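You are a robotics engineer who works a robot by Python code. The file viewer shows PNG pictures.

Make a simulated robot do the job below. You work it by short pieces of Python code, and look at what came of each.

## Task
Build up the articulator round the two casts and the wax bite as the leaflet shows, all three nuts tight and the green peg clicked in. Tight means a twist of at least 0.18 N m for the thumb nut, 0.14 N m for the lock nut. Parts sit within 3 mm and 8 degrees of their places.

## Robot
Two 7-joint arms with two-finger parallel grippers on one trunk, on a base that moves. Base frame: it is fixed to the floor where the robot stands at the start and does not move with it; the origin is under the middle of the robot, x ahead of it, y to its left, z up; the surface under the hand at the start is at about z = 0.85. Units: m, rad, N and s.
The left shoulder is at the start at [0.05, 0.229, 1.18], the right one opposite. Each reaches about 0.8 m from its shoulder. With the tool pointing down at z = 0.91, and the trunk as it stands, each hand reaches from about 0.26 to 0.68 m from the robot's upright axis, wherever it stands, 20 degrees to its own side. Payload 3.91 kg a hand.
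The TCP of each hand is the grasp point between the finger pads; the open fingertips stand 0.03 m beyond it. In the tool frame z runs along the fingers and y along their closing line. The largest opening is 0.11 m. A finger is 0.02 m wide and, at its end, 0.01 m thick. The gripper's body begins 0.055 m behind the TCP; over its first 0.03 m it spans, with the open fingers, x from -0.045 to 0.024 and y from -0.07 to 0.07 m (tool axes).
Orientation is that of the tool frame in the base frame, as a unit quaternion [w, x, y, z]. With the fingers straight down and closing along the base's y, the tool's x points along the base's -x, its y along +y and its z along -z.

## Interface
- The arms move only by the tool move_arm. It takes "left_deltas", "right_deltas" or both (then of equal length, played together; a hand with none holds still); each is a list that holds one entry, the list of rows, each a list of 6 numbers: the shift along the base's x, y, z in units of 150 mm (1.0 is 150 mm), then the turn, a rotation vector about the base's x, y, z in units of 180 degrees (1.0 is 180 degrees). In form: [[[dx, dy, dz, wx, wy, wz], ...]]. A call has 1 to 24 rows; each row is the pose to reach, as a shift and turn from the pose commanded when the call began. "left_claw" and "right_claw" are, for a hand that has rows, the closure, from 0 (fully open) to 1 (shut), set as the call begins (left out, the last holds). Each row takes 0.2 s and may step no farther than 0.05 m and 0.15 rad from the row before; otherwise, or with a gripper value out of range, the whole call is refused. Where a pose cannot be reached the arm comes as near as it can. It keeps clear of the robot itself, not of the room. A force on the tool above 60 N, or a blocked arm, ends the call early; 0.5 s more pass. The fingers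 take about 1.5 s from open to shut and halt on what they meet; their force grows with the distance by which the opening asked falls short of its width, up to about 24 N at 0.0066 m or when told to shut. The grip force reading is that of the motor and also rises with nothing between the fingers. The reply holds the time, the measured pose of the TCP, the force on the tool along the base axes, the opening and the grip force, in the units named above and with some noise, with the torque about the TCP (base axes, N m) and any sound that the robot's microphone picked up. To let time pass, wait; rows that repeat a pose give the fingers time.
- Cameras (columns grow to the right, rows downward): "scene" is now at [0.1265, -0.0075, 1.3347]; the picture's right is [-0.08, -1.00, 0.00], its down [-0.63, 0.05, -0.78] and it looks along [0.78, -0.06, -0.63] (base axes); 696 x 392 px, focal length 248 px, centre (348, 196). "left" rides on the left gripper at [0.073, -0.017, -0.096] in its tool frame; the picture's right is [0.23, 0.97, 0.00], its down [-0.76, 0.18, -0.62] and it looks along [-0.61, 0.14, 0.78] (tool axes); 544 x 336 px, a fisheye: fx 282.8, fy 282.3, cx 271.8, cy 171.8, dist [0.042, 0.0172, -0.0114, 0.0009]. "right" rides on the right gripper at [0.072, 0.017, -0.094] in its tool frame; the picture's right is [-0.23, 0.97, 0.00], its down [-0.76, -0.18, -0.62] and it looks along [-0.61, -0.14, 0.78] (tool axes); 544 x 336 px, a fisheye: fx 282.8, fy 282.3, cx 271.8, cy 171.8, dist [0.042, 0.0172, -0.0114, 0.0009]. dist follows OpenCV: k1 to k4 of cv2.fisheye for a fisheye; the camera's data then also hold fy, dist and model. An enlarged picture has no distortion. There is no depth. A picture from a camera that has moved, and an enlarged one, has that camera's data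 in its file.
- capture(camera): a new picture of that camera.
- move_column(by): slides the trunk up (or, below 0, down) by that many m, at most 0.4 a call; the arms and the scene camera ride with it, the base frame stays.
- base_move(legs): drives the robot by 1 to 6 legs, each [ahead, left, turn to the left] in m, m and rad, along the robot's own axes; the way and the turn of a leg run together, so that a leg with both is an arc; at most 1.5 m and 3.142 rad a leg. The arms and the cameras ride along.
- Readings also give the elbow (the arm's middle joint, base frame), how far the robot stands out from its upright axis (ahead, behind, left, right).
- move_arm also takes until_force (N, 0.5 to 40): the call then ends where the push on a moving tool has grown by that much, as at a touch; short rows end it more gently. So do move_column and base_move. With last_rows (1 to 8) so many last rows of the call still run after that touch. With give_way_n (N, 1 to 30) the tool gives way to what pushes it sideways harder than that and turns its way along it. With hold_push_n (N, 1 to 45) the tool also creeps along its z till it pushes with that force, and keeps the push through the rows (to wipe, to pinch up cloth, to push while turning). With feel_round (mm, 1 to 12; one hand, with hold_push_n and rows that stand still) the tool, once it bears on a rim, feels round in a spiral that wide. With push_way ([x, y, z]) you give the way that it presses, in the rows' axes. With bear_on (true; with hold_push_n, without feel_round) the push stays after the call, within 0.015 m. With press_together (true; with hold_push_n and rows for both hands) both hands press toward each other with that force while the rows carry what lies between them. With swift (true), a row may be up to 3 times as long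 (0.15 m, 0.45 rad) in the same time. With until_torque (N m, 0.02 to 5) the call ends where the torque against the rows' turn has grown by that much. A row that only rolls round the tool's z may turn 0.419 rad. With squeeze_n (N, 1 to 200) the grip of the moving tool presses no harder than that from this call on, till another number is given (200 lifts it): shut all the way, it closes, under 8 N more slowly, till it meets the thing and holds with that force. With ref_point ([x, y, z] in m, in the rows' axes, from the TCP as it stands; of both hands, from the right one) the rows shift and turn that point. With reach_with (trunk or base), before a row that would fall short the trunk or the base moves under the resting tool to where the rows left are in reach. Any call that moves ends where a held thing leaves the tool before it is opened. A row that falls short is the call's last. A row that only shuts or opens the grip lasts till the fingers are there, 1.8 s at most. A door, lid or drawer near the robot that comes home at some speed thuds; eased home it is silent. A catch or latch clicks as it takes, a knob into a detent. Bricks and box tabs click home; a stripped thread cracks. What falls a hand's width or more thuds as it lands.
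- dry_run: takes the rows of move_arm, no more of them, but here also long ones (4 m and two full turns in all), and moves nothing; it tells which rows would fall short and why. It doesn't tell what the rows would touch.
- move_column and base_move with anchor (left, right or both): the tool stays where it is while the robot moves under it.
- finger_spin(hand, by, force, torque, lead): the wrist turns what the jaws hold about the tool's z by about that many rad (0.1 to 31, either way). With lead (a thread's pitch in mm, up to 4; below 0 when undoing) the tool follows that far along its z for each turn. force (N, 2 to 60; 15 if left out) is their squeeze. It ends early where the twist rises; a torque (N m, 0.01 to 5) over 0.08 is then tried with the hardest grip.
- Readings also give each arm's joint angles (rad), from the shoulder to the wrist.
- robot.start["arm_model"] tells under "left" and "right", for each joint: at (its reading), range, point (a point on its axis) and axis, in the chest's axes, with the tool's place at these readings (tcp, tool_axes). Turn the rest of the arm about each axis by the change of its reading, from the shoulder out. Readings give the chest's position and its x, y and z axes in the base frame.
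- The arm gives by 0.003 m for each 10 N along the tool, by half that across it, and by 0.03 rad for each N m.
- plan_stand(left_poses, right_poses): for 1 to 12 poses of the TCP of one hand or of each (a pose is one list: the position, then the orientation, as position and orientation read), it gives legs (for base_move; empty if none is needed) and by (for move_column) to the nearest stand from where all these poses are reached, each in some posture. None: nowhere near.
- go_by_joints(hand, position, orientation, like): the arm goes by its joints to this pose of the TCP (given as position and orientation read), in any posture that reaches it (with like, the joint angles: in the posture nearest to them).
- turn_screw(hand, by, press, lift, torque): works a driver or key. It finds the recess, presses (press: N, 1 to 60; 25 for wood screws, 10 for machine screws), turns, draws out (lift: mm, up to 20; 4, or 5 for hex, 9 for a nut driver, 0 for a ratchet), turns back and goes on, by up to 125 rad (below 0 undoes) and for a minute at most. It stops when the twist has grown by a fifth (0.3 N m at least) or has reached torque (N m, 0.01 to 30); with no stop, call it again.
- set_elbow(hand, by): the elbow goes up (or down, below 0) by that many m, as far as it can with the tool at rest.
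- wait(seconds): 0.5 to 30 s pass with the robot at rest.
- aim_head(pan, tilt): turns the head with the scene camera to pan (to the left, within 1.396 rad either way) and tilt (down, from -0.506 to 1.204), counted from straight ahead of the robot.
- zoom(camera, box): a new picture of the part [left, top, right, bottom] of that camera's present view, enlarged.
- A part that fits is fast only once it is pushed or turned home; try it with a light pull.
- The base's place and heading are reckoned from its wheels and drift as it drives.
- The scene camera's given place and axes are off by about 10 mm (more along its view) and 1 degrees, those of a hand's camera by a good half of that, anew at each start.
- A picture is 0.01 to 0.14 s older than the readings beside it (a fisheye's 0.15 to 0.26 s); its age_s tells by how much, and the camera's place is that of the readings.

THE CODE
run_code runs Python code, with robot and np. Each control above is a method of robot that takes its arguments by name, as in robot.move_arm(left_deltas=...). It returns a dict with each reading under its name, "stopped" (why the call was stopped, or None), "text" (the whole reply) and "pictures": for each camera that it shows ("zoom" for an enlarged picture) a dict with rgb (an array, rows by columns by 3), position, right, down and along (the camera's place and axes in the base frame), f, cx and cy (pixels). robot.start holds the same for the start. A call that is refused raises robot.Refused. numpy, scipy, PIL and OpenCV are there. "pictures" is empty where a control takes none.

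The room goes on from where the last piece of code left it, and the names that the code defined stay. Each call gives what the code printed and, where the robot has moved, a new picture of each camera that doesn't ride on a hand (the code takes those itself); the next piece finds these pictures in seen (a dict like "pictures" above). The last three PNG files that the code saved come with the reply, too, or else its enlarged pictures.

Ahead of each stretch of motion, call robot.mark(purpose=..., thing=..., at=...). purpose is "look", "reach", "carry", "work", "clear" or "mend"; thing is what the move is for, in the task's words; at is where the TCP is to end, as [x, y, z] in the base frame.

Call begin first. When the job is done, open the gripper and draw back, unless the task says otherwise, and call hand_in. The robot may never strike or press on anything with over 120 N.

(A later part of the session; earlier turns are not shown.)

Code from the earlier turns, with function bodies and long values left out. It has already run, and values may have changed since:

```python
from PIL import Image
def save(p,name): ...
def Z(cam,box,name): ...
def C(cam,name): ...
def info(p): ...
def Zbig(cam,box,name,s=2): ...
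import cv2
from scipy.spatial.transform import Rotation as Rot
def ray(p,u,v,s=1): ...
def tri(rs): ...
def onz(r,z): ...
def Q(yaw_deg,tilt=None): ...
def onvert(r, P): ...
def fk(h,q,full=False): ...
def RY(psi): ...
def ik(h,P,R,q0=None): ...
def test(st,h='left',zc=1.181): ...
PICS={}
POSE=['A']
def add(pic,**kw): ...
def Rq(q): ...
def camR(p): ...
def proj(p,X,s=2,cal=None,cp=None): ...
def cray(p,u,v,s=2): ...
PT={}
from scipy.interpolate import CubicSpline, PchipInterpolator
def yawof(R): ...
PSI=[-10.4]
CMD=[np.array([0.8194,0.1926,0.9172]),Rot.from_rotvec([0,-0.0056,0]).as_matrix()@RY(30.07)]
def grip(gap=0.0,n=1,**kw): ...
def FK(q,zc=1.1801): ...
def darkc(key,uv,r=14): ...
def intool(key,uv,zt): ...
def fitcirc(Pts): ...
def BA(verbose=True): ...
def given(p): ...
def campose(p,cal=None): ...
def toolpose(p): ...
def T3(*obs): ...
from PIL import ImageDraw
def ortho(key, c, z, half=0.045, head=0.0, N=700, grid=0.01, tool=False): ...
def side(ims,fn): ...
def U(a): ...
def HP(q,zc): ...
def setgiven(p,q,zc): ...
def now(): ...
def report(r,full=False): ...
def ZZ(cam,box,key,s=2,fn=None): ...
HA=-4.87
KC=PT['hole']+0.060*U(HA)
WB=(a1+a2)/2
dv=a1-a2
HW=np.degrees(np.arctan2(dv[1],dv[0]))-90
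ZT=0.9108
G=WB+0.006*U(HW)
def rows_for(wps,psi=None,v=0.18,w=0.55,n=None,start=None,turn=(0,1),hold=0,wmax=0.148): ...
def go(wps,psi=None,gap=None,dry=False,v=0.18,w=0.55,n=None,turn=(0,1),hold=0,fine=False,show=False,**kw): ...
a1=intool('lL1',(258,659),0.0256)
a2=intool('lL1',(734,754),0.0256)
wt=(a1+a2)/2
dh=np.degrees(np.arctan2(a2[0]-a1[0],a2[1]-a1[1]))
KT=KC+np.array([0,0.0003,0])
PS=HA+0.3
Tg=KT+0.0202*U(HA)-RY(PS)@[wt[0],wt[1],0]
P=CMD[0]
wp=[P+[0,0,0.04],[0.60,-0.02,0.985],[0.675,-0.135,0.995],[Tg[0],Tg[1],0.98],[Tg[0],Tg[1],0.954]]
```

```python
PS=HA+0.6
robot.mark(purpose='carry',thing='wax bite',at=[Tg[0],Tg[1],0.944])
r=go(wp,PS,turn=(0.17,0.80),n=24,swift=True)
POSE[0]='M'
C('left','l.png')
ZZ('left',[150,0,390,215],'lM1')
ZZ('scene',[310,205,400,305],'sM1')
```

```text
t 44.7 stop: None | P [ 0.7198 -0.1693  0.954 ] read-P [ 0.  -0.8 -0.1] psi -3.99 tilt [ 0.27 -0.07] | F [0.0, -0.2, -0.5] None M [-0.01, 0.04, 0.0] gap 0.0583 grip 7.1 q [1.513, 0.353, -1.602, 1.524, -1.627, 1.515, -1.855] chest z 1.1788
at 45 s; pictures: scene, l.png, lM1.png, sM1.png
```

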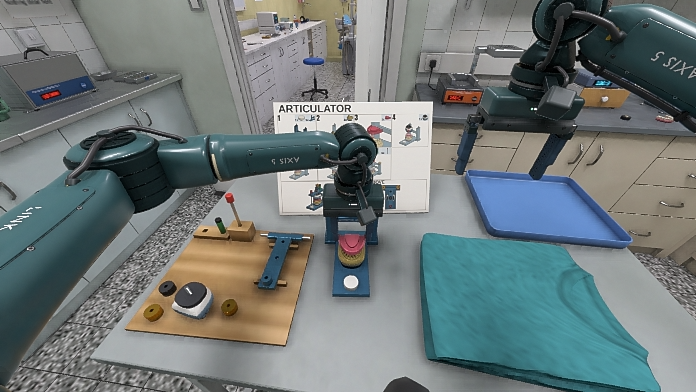

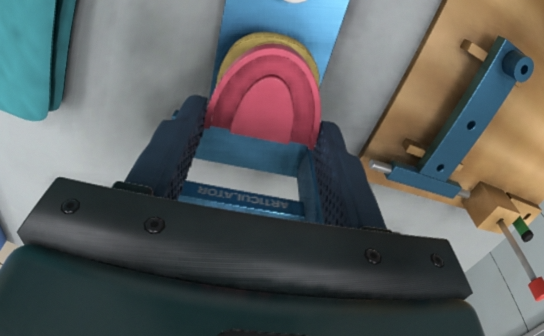

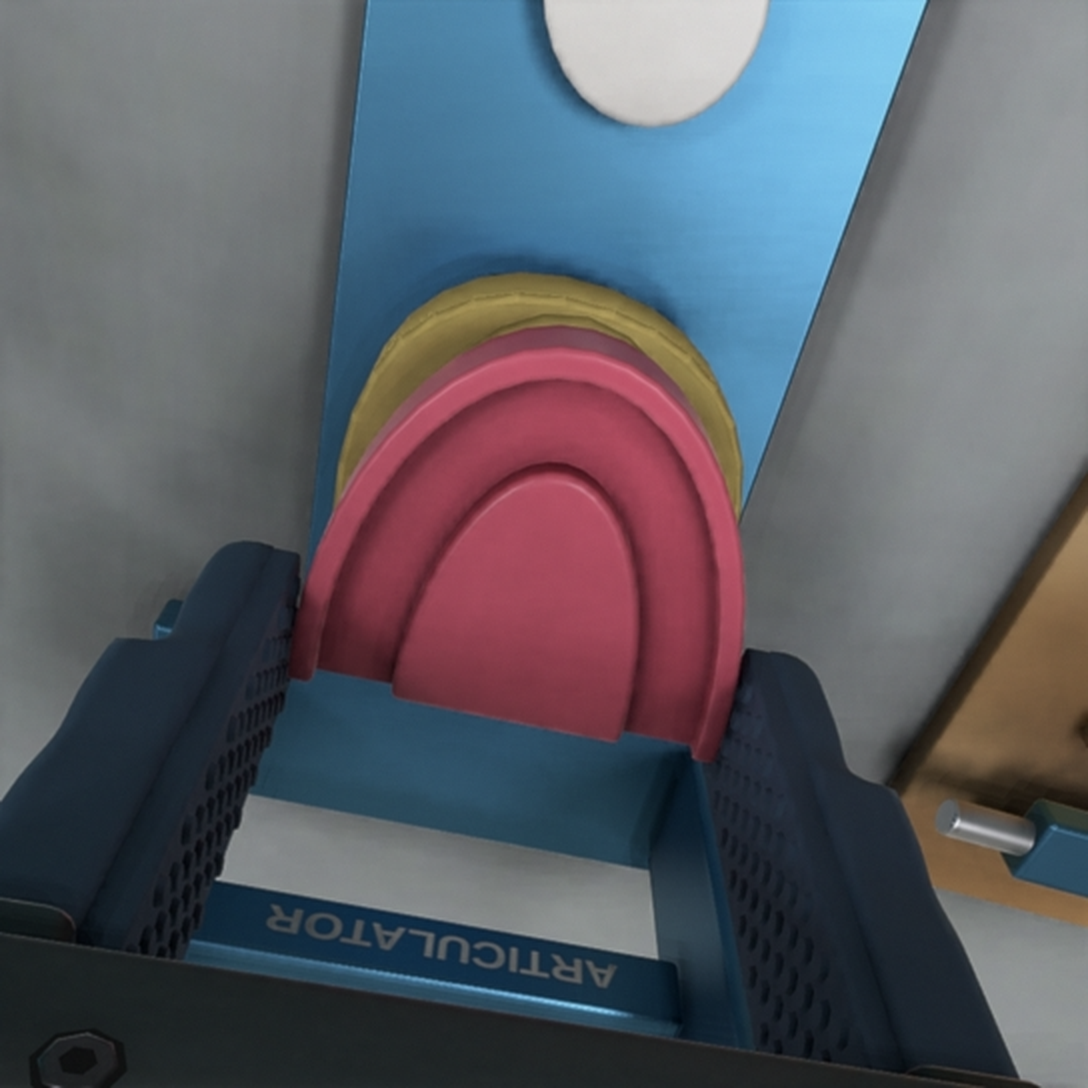

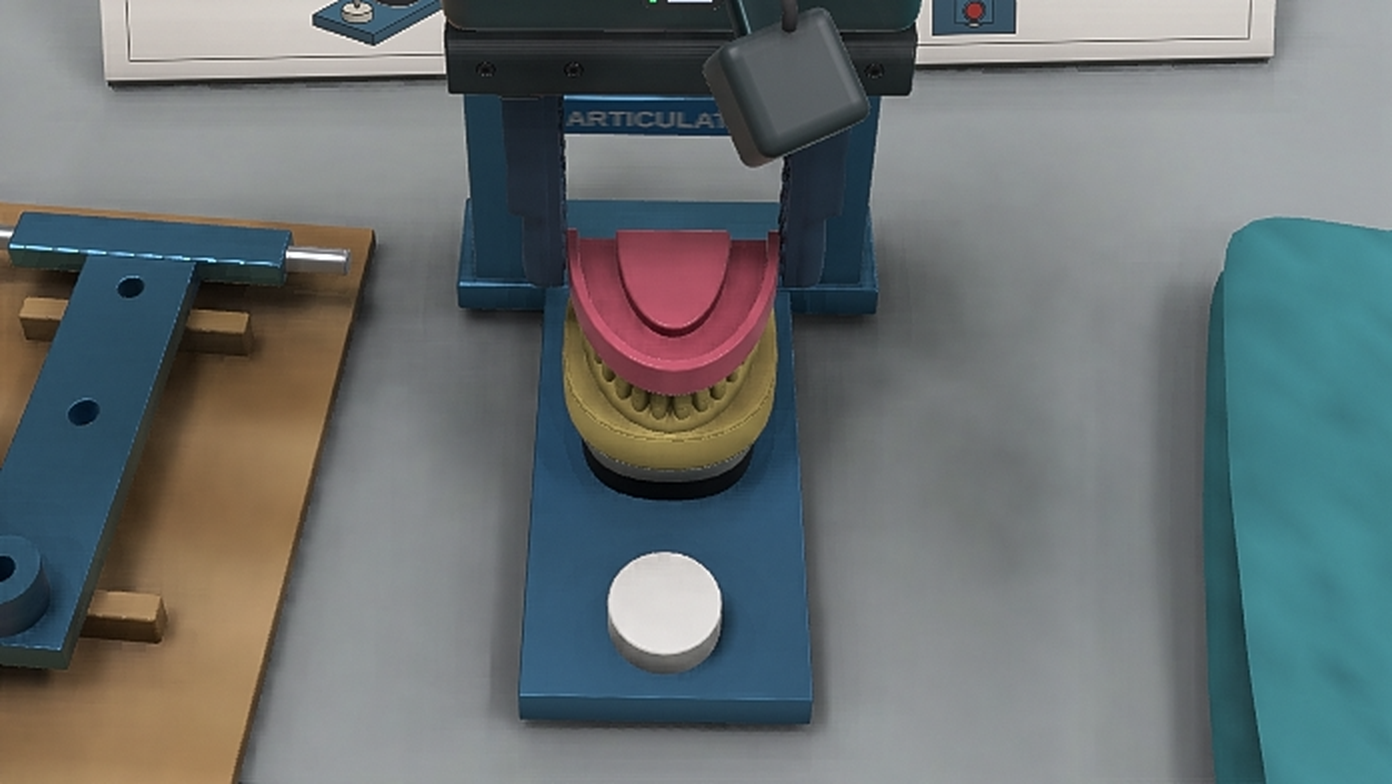

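```python
print(intool('lM1',(289,677),0.0256),intool('lM1',(713,761),0.0256))
z=now()[0][2]-0.0256
for k,u1,u2 in(('lM1',(289,677),(713,761)),('sM1',(567,231),(778,234))):
    a1=onz(cray(k,*u1),z); a2=onz(cray(k,*u2),z); m=(a1+a2)/2-KT; print(k,a1,a2,'along',m@U(HA),'left',m@U(HA+90))
print(proj(PICS['sM1'],PT['bFL']),proj(PICS['sM1'],PT['bFR']))
side([ortho('lM1',KT,0.8975,head=HA,N=466,half=0.08),ortho('lM1',KT,z,head=HA,N=466),ortho('sM1',KT,z,head=HA,N=466)],'o1.png')
side([ortho('lM1',KT,0.8975,head=HA,N=466),ortho('sM1',KT,0.8975,head=HA,N=466),ortho('lM1',KT,0.8735,head=HA,N=466,half=0.08)],'o2.png')
```

```text
[-0.0058 -0.0294  0.0256] [-0.0061  0.0298  0.0256]
lM1 [ 0.7237 -0.1991  0.9284] [ 0.728  -0.14    0.9284] along 0.02058744403021162 left -0.00011813590461545434
sM1 [ 0.7266 -0.1409  0.9284] [ 0.7217 -0.1991  0.9284] along 0.0189115927542844 left -0.0007372039709441739
[519.2246 694.5667] [812.4369 699.5109]
at 45 s; pictures: o1.png, o2.png
```

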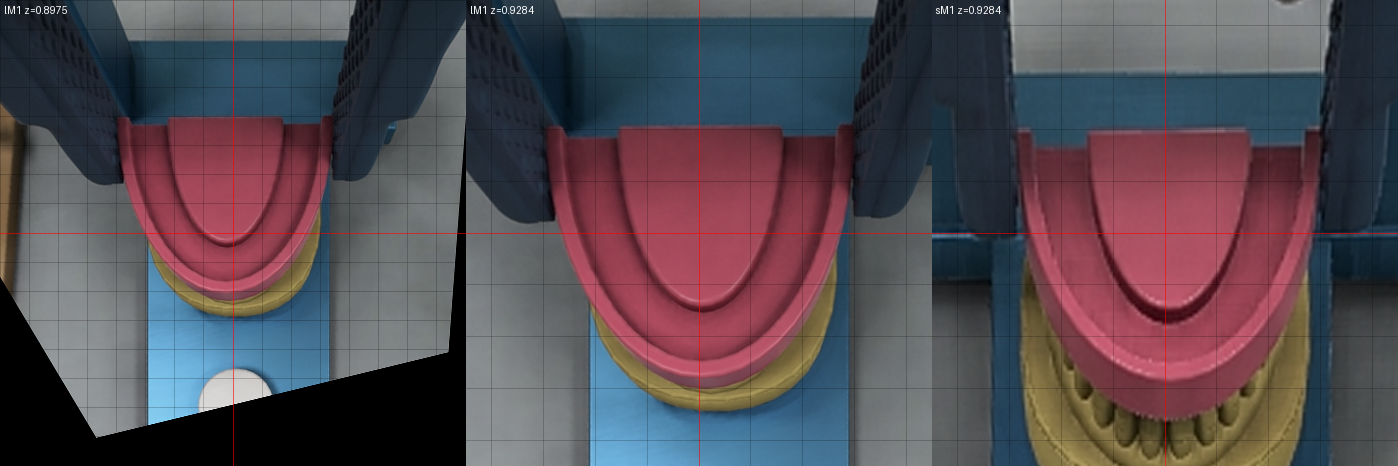

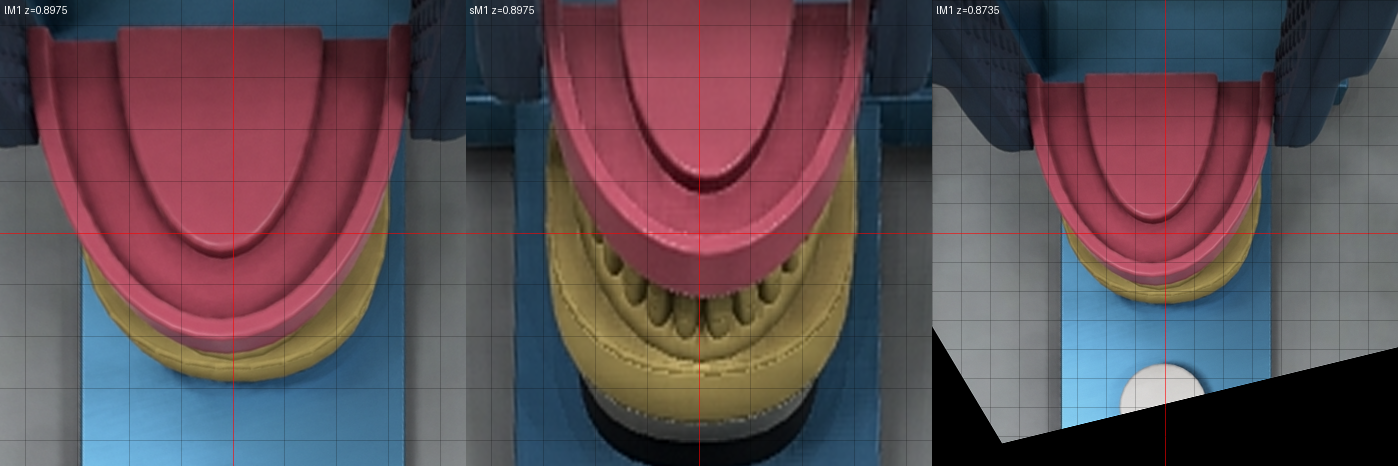

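```python
P=now()[0]
r=go([[P[0],P[1],0.9485],[P[0],P[1],0.9405]],PS,fine=True,n=7,until_force=3.5)
POSE[0]='N'
ZZ('left',[150,0,390,215],'lN1')
ZZ('scene',[320,215,390,285],'sN1')
```

```text
t 46.7 stop: stopped in row 7 (left hand): the force on the tool changed by as much as was asked; the commanded pose now lies on the row's line, as far along as the tool got | P [ 0.7204 -0.1689  0.9423] read-P [-0.3 -1.5  0.6] psi -3.95 tilt [ 0.29 -0.07] | F [-0.4, 0.5, -0.2] None M [0.01, -0.02, -0.01] gap 0.0583 grip 7.1 q [1.506, 0.351, -1.632, 1.517, -1.632, 1.482, -1.857] chest z 1.1797
at 47 s; pictures: scene, lN1.png, sN1.png
```

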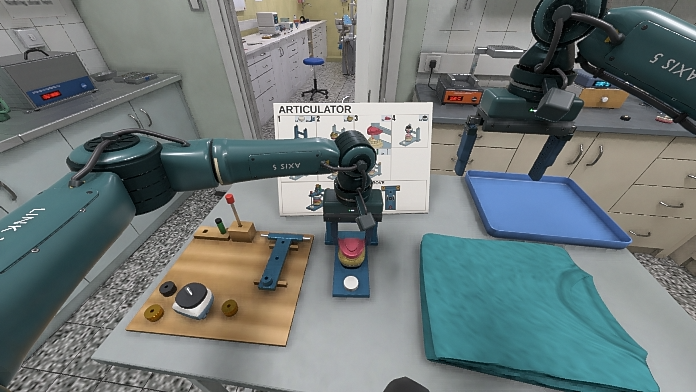

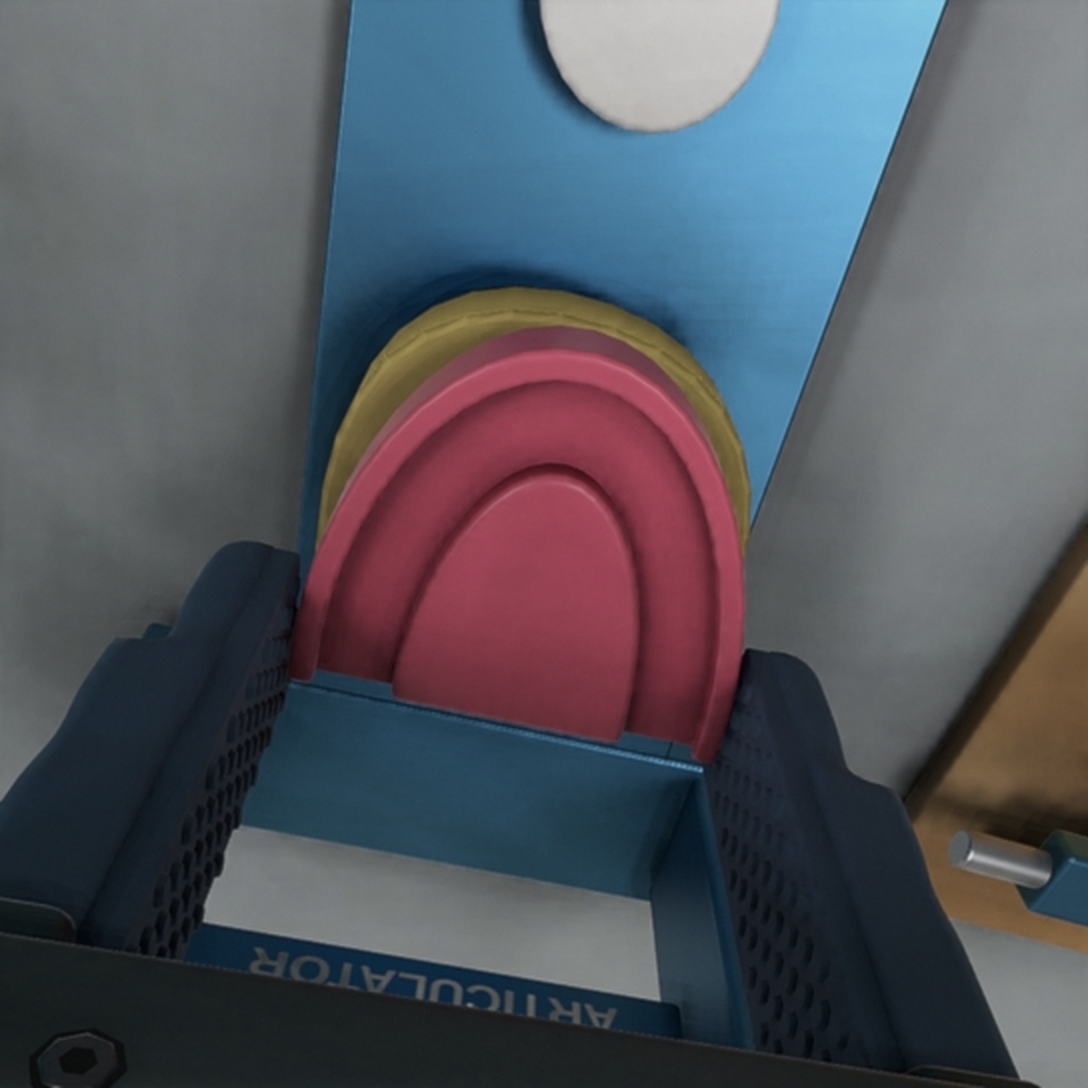

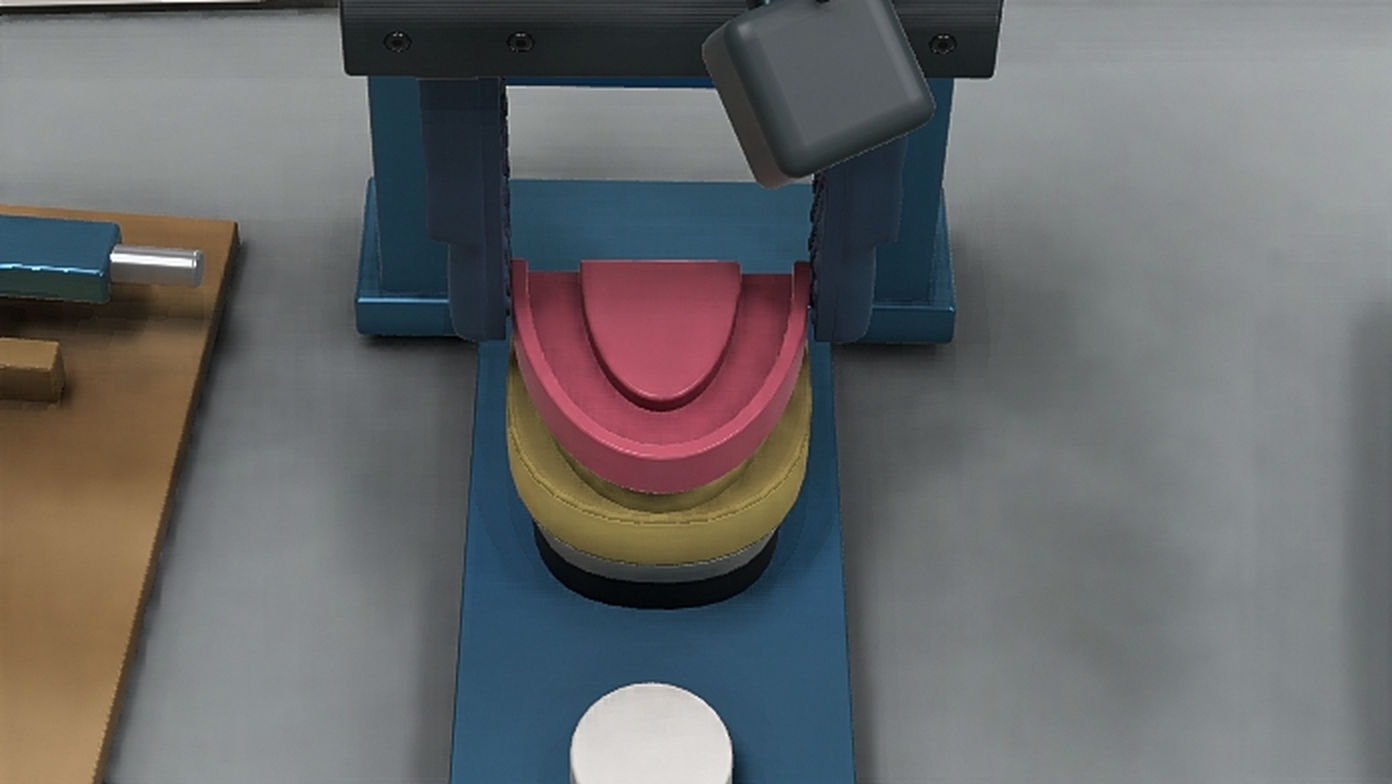

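```python
c1=T3(('b',828,483),('sA2',577,479),('lA3',392,259),('f',541,514)); c2=T3(('b',508,415),('sA2',378,414),('f',731,600)); dv=c2[0]-c1[0]; HU=np.degrees(np.arctan2(dv[1],dv[0]))-90
UC=PT['studtop'].copy(); print(c1,c2,HU,UC)
G=UC-0.006*U(HU)
robot.mark(purpose='clear',thing='wax bite',at=[0.72,-0.169,0.98])
r=grip(0.071,n=3)
robot.mark(purpose='reach',thing='upper cast',at=[G[0],G[1],0.908])
P=CMD[0]
wp=[P+[0,0,0.03],[0.69,-0.14,1.0],[0.635,0.08,1.0],[G[0],G[1],0.975],[G[0],G[1],0.94]]
go(wp,HU+180,dry=True,turn=(0.18,0.85),n=22,swift=True)
r=go(wp,HU+180,turn=(0.18,0.85),n=22,swift=True)
POSE[0]='O'
C('left','l.png')
ZZ('left',[150,0,390,215],'lO1')
ZZ('scene',[320,215,390,300],'sO1')
```

```text
(array([0.5895, 0.1181, 0.8838]), [0.6, 0.6, 0.9, 1.0]) (array([0.6084, 0.1707, 0.8838]), [0.2, 0.4, 0.5]) -19.802800746563022 [0.6225 0.1361 0.9254]
t 47.6 stop: None | P [ 0.72   -0.1688  0.9415] read-P [ 0.1 -1.6  1.4] psi -3.95 tilt [ 0.18 -0.05] | F [0.0, -0.1, 0.0] [-0.01, 0.01, 0.17] M [-0.02, 0.03, -0.03] gap 0.0713 grip 0.1 q [1.504, 0.351, -1.632, 1.517, -1.632, 1.482, -1.857] chest z 1.1798
22 every row is in reach
t 52.3 stop: None | P [0.6157 0.1379 0.9408] read-P [-0.1 -0.3 -0.6] psi 160.29 tilt [0.1  0.16] | F [0.3, -0.1, -0.7] None M [0.04, -0.02, 0.01] gap 0.0713 grip 0.1 q [1.408, 1.45, -1.602, 2.257, -1.712, 1.436, 0.656] chest z 1.1841
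at 52 s; pictures: scene, l.png, lO1.png, sO1.png
```

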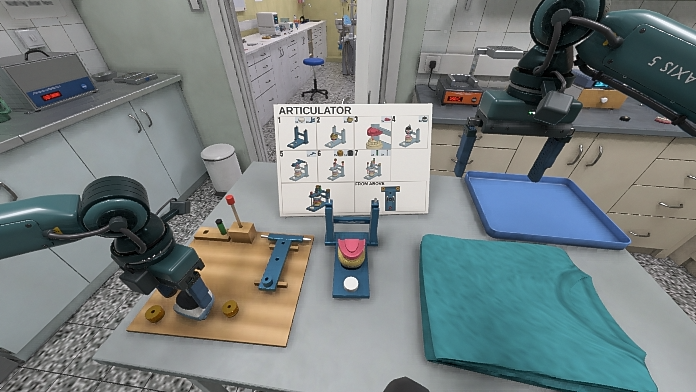

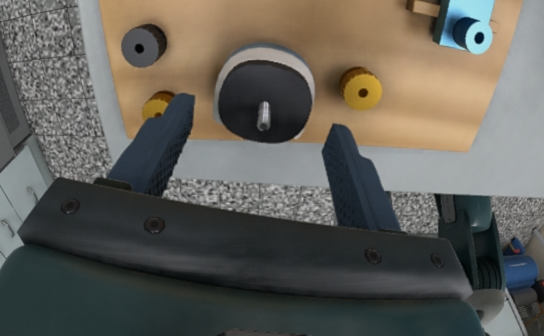

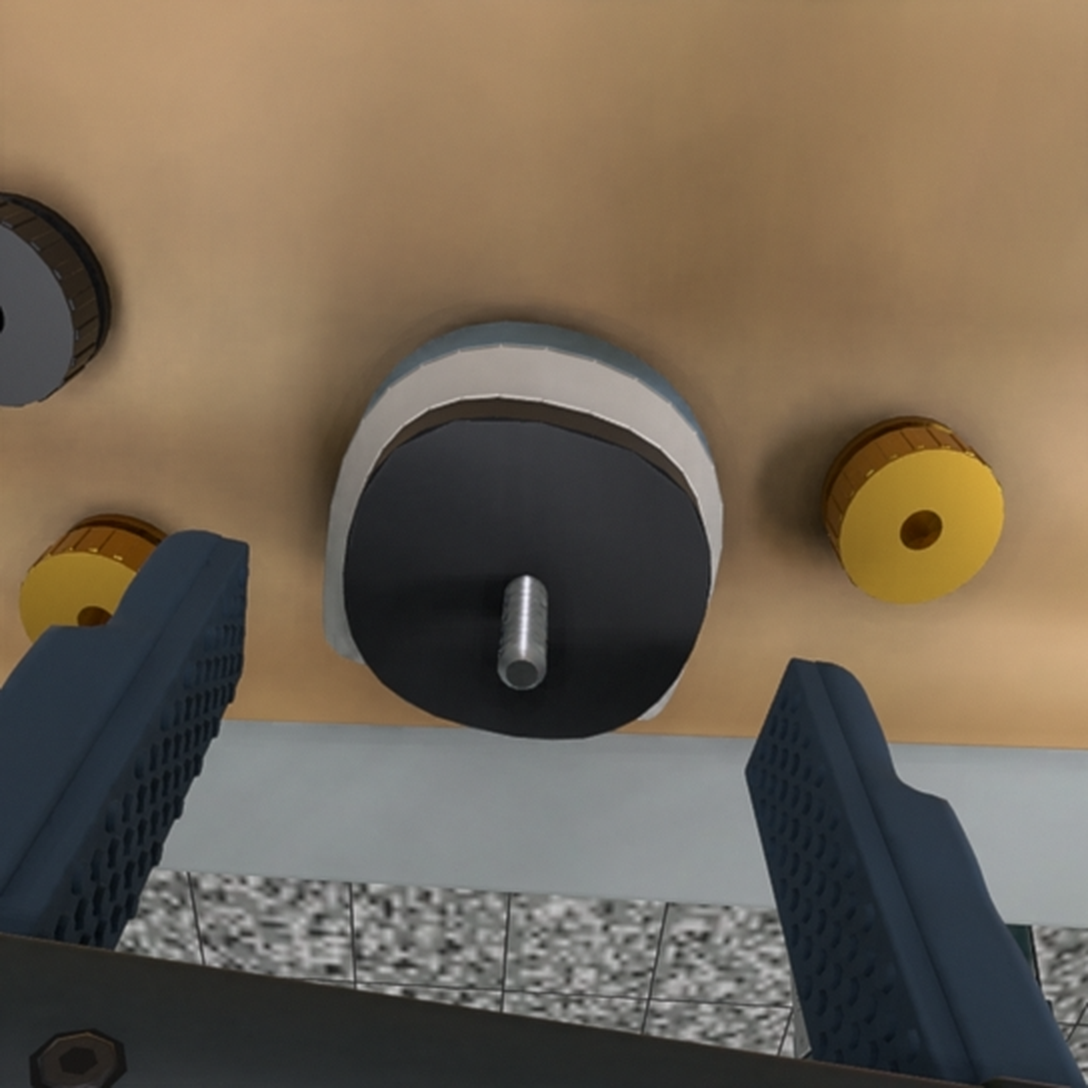

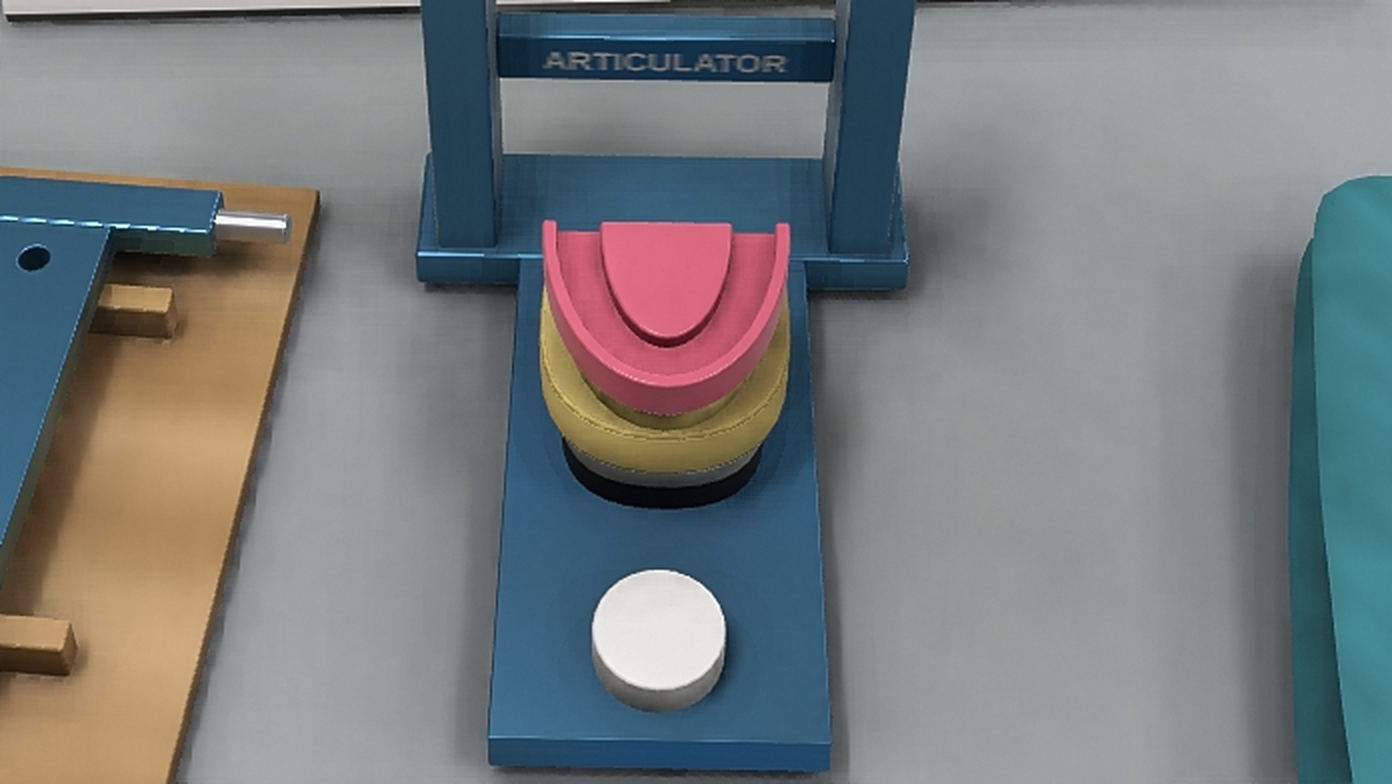

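```python
print(proj(PICS['lO1'],PT['studtop']),proj(PICS['lO1'],PT['brass2']),proj(PICS['lO1'],PT['brass1']))
su=onz(cray('lO1',521,673),PT['studtop'][2]); print(su,PT['studtop'])
a1=onz(cray('sO1',543,221),0.9167); a2=onz(cray('sO1',790,224),0.9167); m=(a1+a2)/2-KT; print(a1,a2,m@U(HA),m@U(HA+90),np.degrees(np.arctan2(*(a1-a2)[1::-1]))-90)
print(proj(PICS['sO1'],PT['bFL']),proj(PICS['sO1'],PT['bFR']))
side([ortho('lO1',su,0.9035,head=HU,N=466),ortho('lO1',su,0.8838,head=HU,N=466),ortho('sO1',KT,0.9167,head=HA,N=466)],'o1.png')
```

```text
[518.4228 674.2881] [919.7357 532.0708] [ 95.4052 625.9596]
[0.6227 0.1358 0.9254] [0.6225 0.1361 0.9254]
[ 0.7284 -0.1405  0.9167] [ 0.7236 -0.1996  0.9167] 0.020771658846509576 -0.0006216214006700678 -4.681351997515748
[488.5513 736.8572] [831.3999 742.6524]
at 52 s; pictures: o1.png
```

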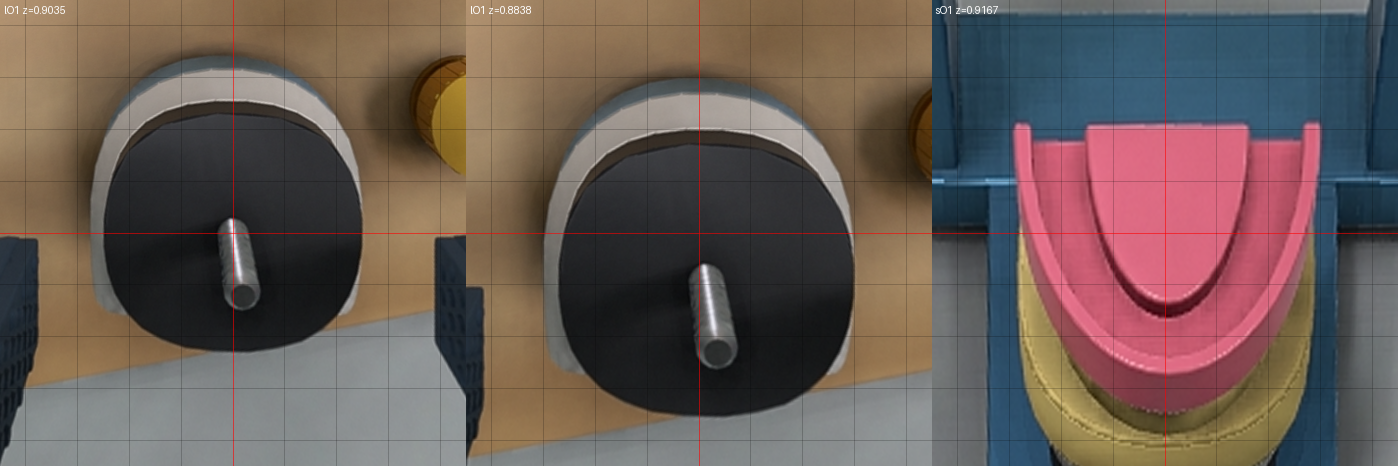

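```python
G=su-0.006*U(HU)
r=go([[G[0],G[1],0.925],[G[0],G[1],0.9075]],HU+180,fine=True,v=0.07)
r=grip(0.0,squeeze_n=22)
POSE[0]='P'
ZZ('left',[150,10,390,225],'lP1')
```

```text
t 53.5 stop: None | P [0.6174 0.1367 0.9075] read-P [-0.7 -0.4 -0.1] psi 160.24 tilt [0.05 0.19] | F [0.2, -0.9, -0.1] None M [-0.03, 0.02, -0.02] gap 0.0713 grip 0.0 q [1.335, 1.419, -1.644, 2.222, -1.791, 1.353, 0.667] chest z 1.1841
t 54.6 stop: None | P [0.6175 0.1371 0.9076] read-P [-0.9 -0.6 -0.2] psi 160.35 tilt [0.12 0.11] | F [-1.5, -0.8, 0.2] [-0.01, 0.22, -0.38] M [-0.03, -0.02, -0.01] gap 0.0598 grip 23.8 q [1.335, 1.421, -1.644, 2.222, -1.791, 1.351, 0.667] chest z 1.1841
at 55 s; pictures: scene, lP1.png
```

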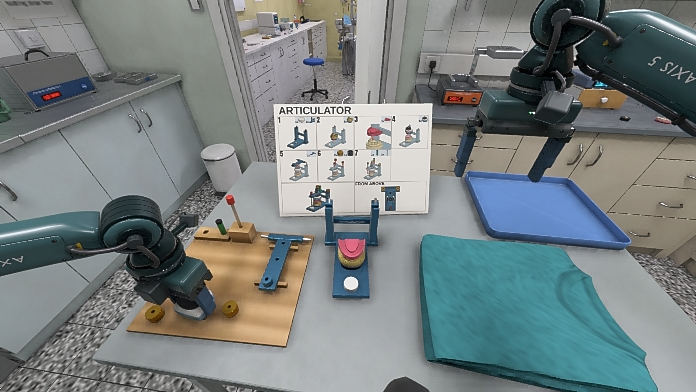

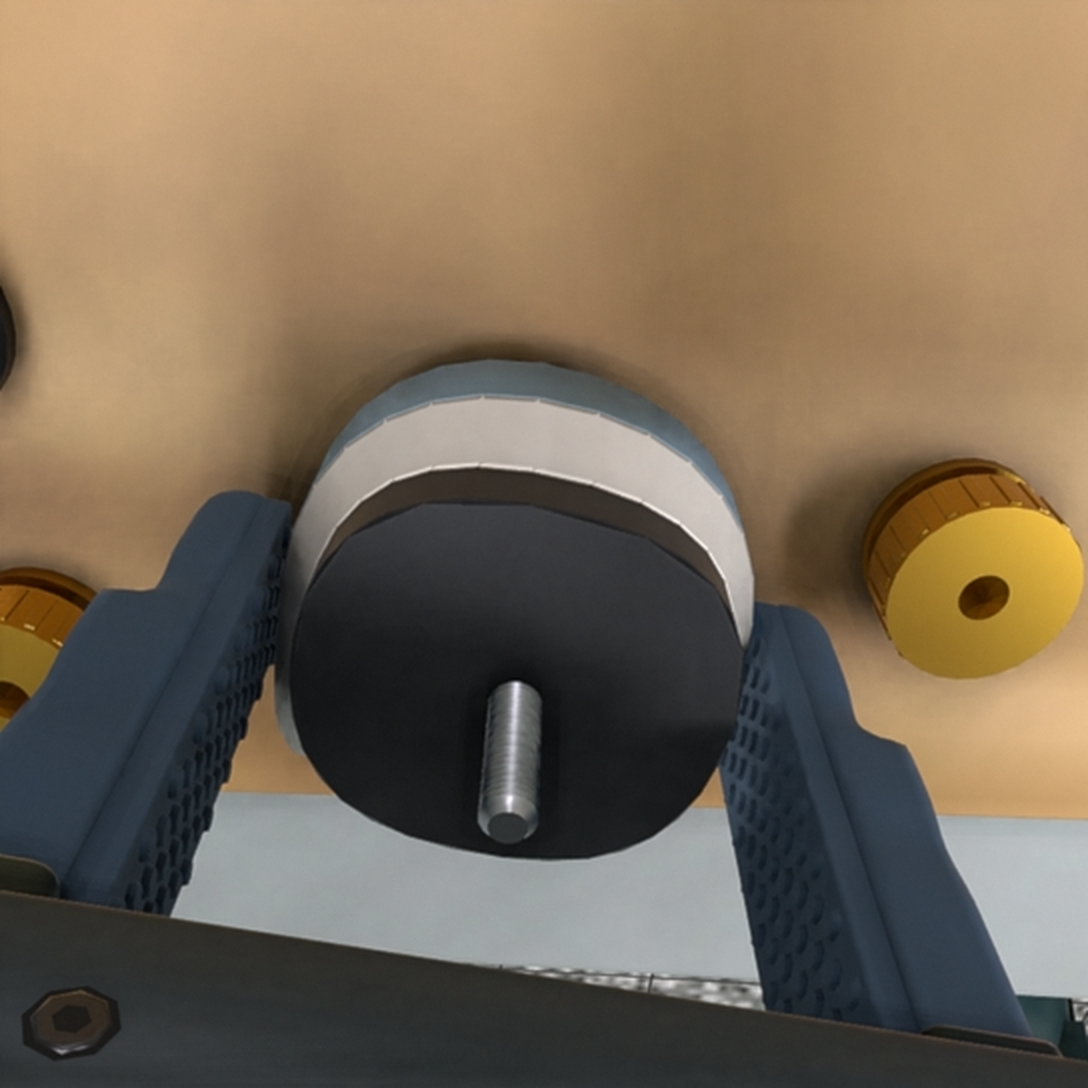

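```python
ut=intool('lP1',(508,827),-0.0178); print(ut)
P,R=now(); su2=P+R@ut
ax1=T3(('sA3',800,449),('lA2',614,1024),('c',437,109)); ax2=T3(('sA3',1274,483),('lA2',114,942),('c',862,129),('rA1',631,476),('sA4',129,629)); print(ax1,ax2)
UM=PT['uaM']; dv=PT['uaR']-PT['uaF']; HR=np.degrees(np.arctan2(dv[1],dv[0])); print(HR)
for n,q in dict(ax1=ax1[0],ax2=ax2[0],R=PT['uaR'],F=PT['uaF'],NL=PT['uaNL'],NR=PT['uaNR']).items(): print(n,round((q-UM)@U(HR),4),round((q-UM)@U(HR+90),4),round(q[2],4))
for n in('pLi','pLo','pRi','pRo','stL','stR','hole'): q=PT[n]-KC; print(n,round(q@U(HA),4),round(q@U(HA+90),4),round(PT[n][2],4))
SL=KC+0.07*U(HA)+0.052*U(HA+90)
side([ortho(k,SL,0.974,head=HA,N=466,half=0.025,grid=0.005) for k in('lI2','rA1','sA4')],'o1.png')
side([ortho('lP1',su2,0.9035,head=yawof(R)+180,N=466),ortho('lP1',su2,0.8838,head=yawof(R)+180,N=466),ortho('lA2',UM+0.01*U(HR),0.8778,head=HR,N=466,half=0.085)],'o2.png')
# side view of the left post's inner face
def face(key,c,ex,ez,half=0.02,N=466,grid=0.005):
    p=PICS[key]; t=(np.arange(N)+0.5-N/2)*2*half/N; A,B=np.meshgrid(t,t); X=np.array(c)+A[...,None]*ex-B[...,None]*ez
    uv=proj(p,X,s=1).astype(np.float32); im=Image.fromarray(cv2.remap(np.asarray(p['rgb']).astype(np.uint8),uv[...,0],uv[...,1],cv2.INTER_CUBIC)); d=ImageDraw.Draw(im,'RGBA')
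    for i in range(-int(half/grid),int(half/grid)+1):
        q=N/2+i*grid/(2*half)*N; col=(255,0,0,200) if i==0 else (255,255,255,70); d.line([(q,0),(q,N)],fill=col); d.line([(0,q),(N,q)],fill=col)
    return im
c=KC+0.07*U(HA)+0.0442*U(HA+90); c[2]=0.97; c2=KC+0.07*U(HA)-0.06*U(HA+90); c2[2]=0.97
side([face('rA1',c,U(HA),np.array([0,0,1])),face('lI2',c,U(HA),np.array([0,0,1])),face('rA1',c2,U(HA),np.array([0,0,1]))],'o3.png')
```

```text
[ 0.0035  0.0001 -0.0178]
(array([0.7877, 0.0482, 0.8736]), [0.3, 0.2, 0.2]) (array([ 0.7689, -0.0737,  0.8733]), [0.5, 1.1, 0.1, 0.2, 0.5])
-9.086785799039887
ax1 0.0655 0.0619 0.8736
ax2 0.0663 -0.0615 0.8733
R 0.046 0.0 0.8778
F -0.0601 0.0 0.8929
NL -0.0718 0.0167 0.8774
NR -0.0719 -0.0172 0.8778
pLi 0.0565 0.0445 0.9741
pLo 0.0565 0.0598 0.9741
pRi 0.0569 -0.0444 0.9739
pRo 0.0562 -0.0596 0.9742
stL 0.0777 0.0521 0.9874
stR 0.0776 -0.052 0.9874
hole -0.06 0.0 0.8638
at 55 s; pictures: o1.png, o2.png, o3.png
```

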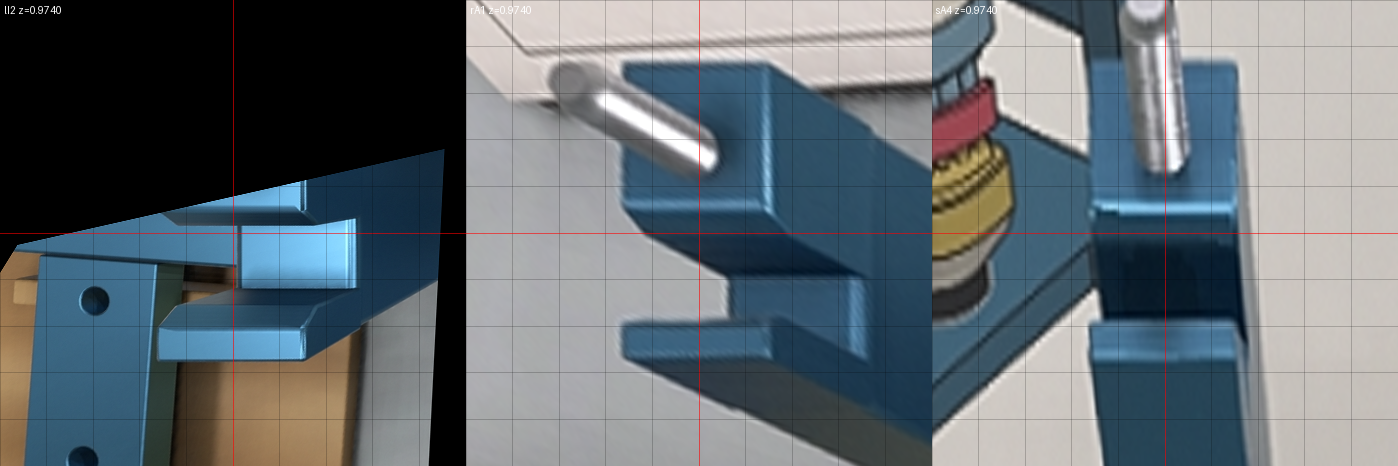

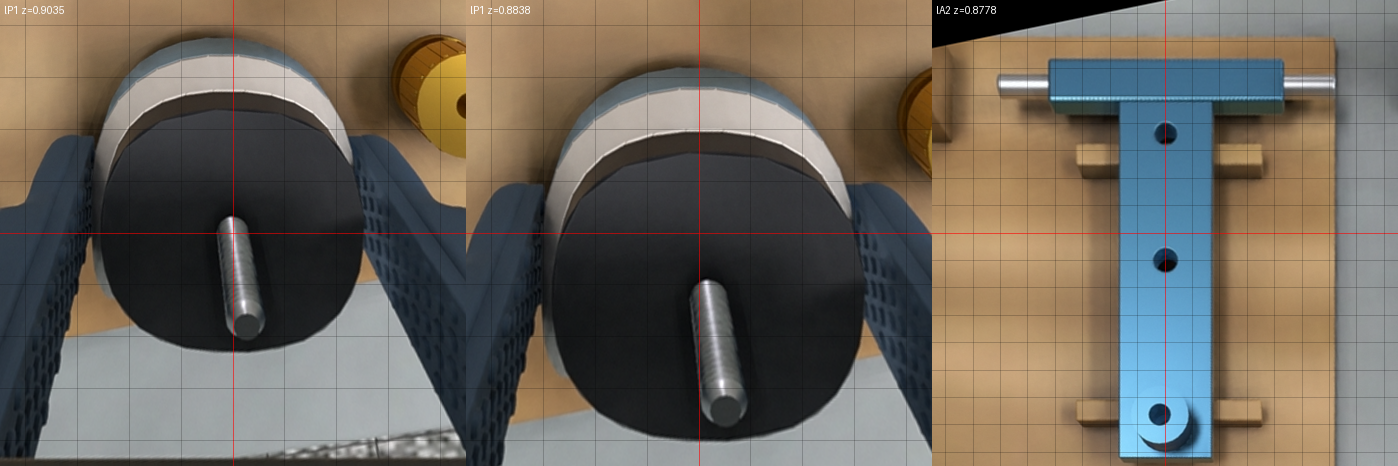

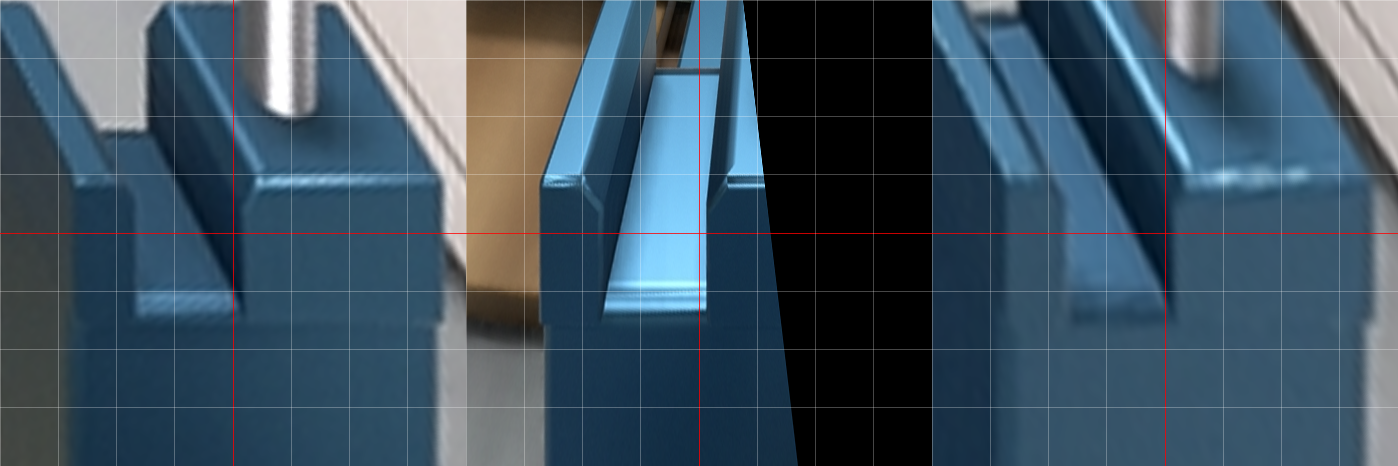

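```python
PS=-4.7
Tg=KC+0.0004*U(HA)-RY(PS)@[0.0038,0.0001,0]; print(Tg, CMD[0]-now()[0])
P=CMD[0]
wp=[P+[0,0,0.04],[0.63,0.09,1.0],[0.672,-0.125,1.015],[Tg[0],Tg[1],1.0],[Tg[0],Tg[1],0.9765]]
go(wp,PS,dry=True,turn=(0.17,0.80),n=24,swift=True)
robot.mark(purpose='carry',thing='upper cast',at=[Tg[0],Tg[1],0.965])
r=go(wp,PS,turn=(0.17,0.80),n=24,swift=True)
POSE[0]='Q'
ZZ('left',[150,0,390,215],'lQ1')
ZZ('scene',[310,195,400,300],'sQ1')
```

```text
[ 0.7095 -0.1684  0.8638] [ 0.0007  0.001  -0.0009]
24 every row is in reach
t 59.6 stop: None | P [ 0.7085 -0.1688  0.9774] read-P [ 1.4 -0.1 -0.1] psi -4.38 tilt [-0.06 -0.34] | F [0.5, -0.1, -1.7] None M [-0.05, -0.02, -0.03] gap 0.0598 grip 24.0 q [1.548, 0.368, -1.578, 1.576, -1.59, 1.55, -1.827] chest z 1.1792
at 60 s; pictures: scene, lQ1.png, sQ1.png
```

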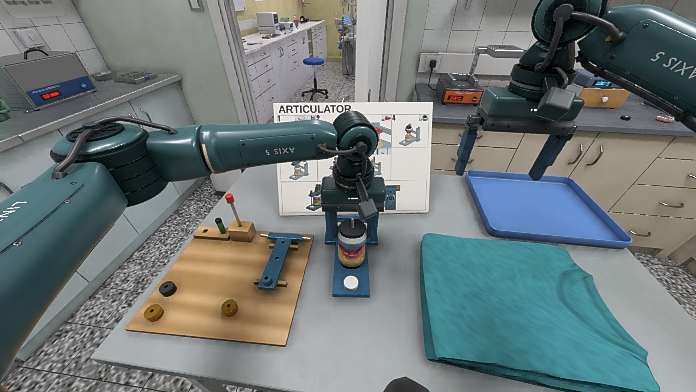

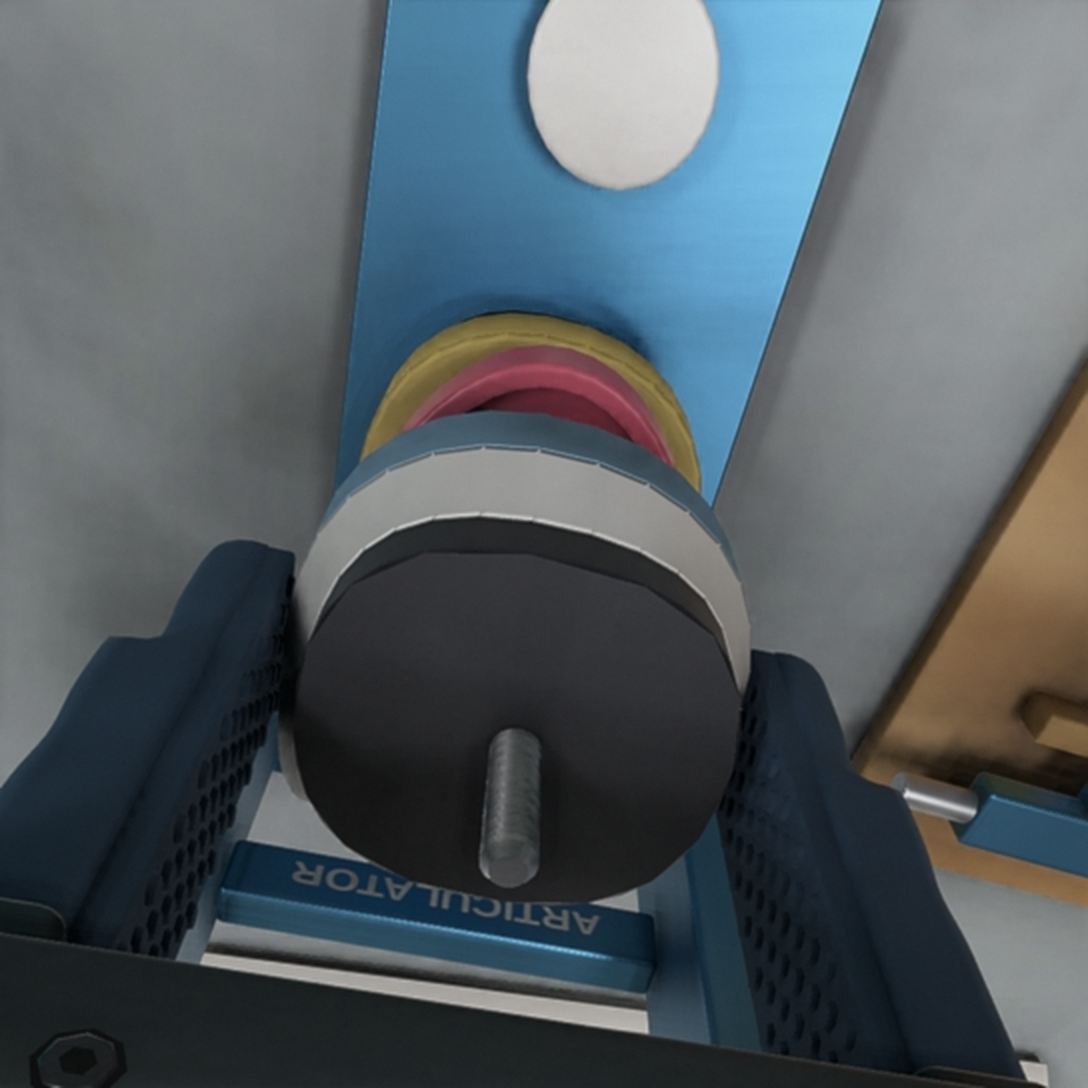

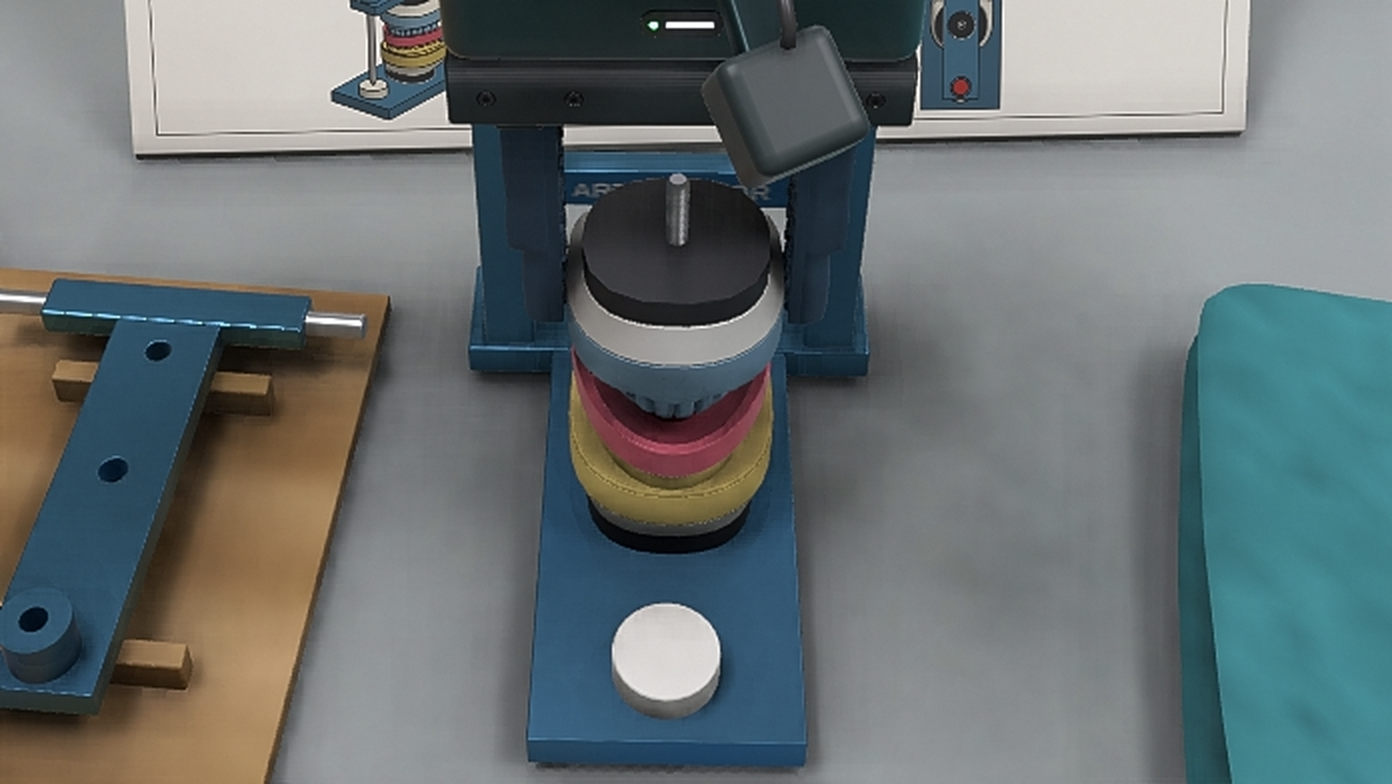

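```python
def AL(q): q=np.asarray(q)-KC; return np.round([q@U(HA)*1000,q@U(HA+90)*1000,(q[2]+KC[2])*1000],1)
P,R=now(); zs=P[2]+0.0178
print(intool('lQ1',(509,872),-0.0178))
print('stud',AL(onz(cray('lQ1',509,872),zs)),AL(onz(cray('sQ1',678,180),zs)),T3(('lQ1',509,872),('sQ1',678,180)),zs)
print('disc',AL(onz(cray('lQ1',623,72),0.8735)),AL(onz(cray('sQ1',666,652),0.8735)))
zp=P[2]-0.0041
side([ortho('lQ1',KC,zp,head=HA,N=466),ortho('sQ1',KC,zp,head=HA,N=466),ortho('sQ1',KC,P[2]-0.0519,head=HA,N=466)],'o1.png')
side([ortho('lQ1',KC,0.9167,head=HA,N=466),ortho('sQ1',KC,0.9167,head=HA,N=466),ortho('sQ1',KC,P[2]-0.0238,head=HA,N=466)],'o2.png')
```

```text
[ 0.0034  0.0002 -0.0178]
stud [ -0.2  -0.3 995.2] [ -0.1  -0.5 995.2] (array([ 0.7044, -0.1683,  0.996 ]), [0.1, 0.1]) 0.9952175926336662
disc [-61.2  -0.2 873.5] [-61.1   0.7 873.5]
at 60 s; pictures: o1.png, o2.png
```

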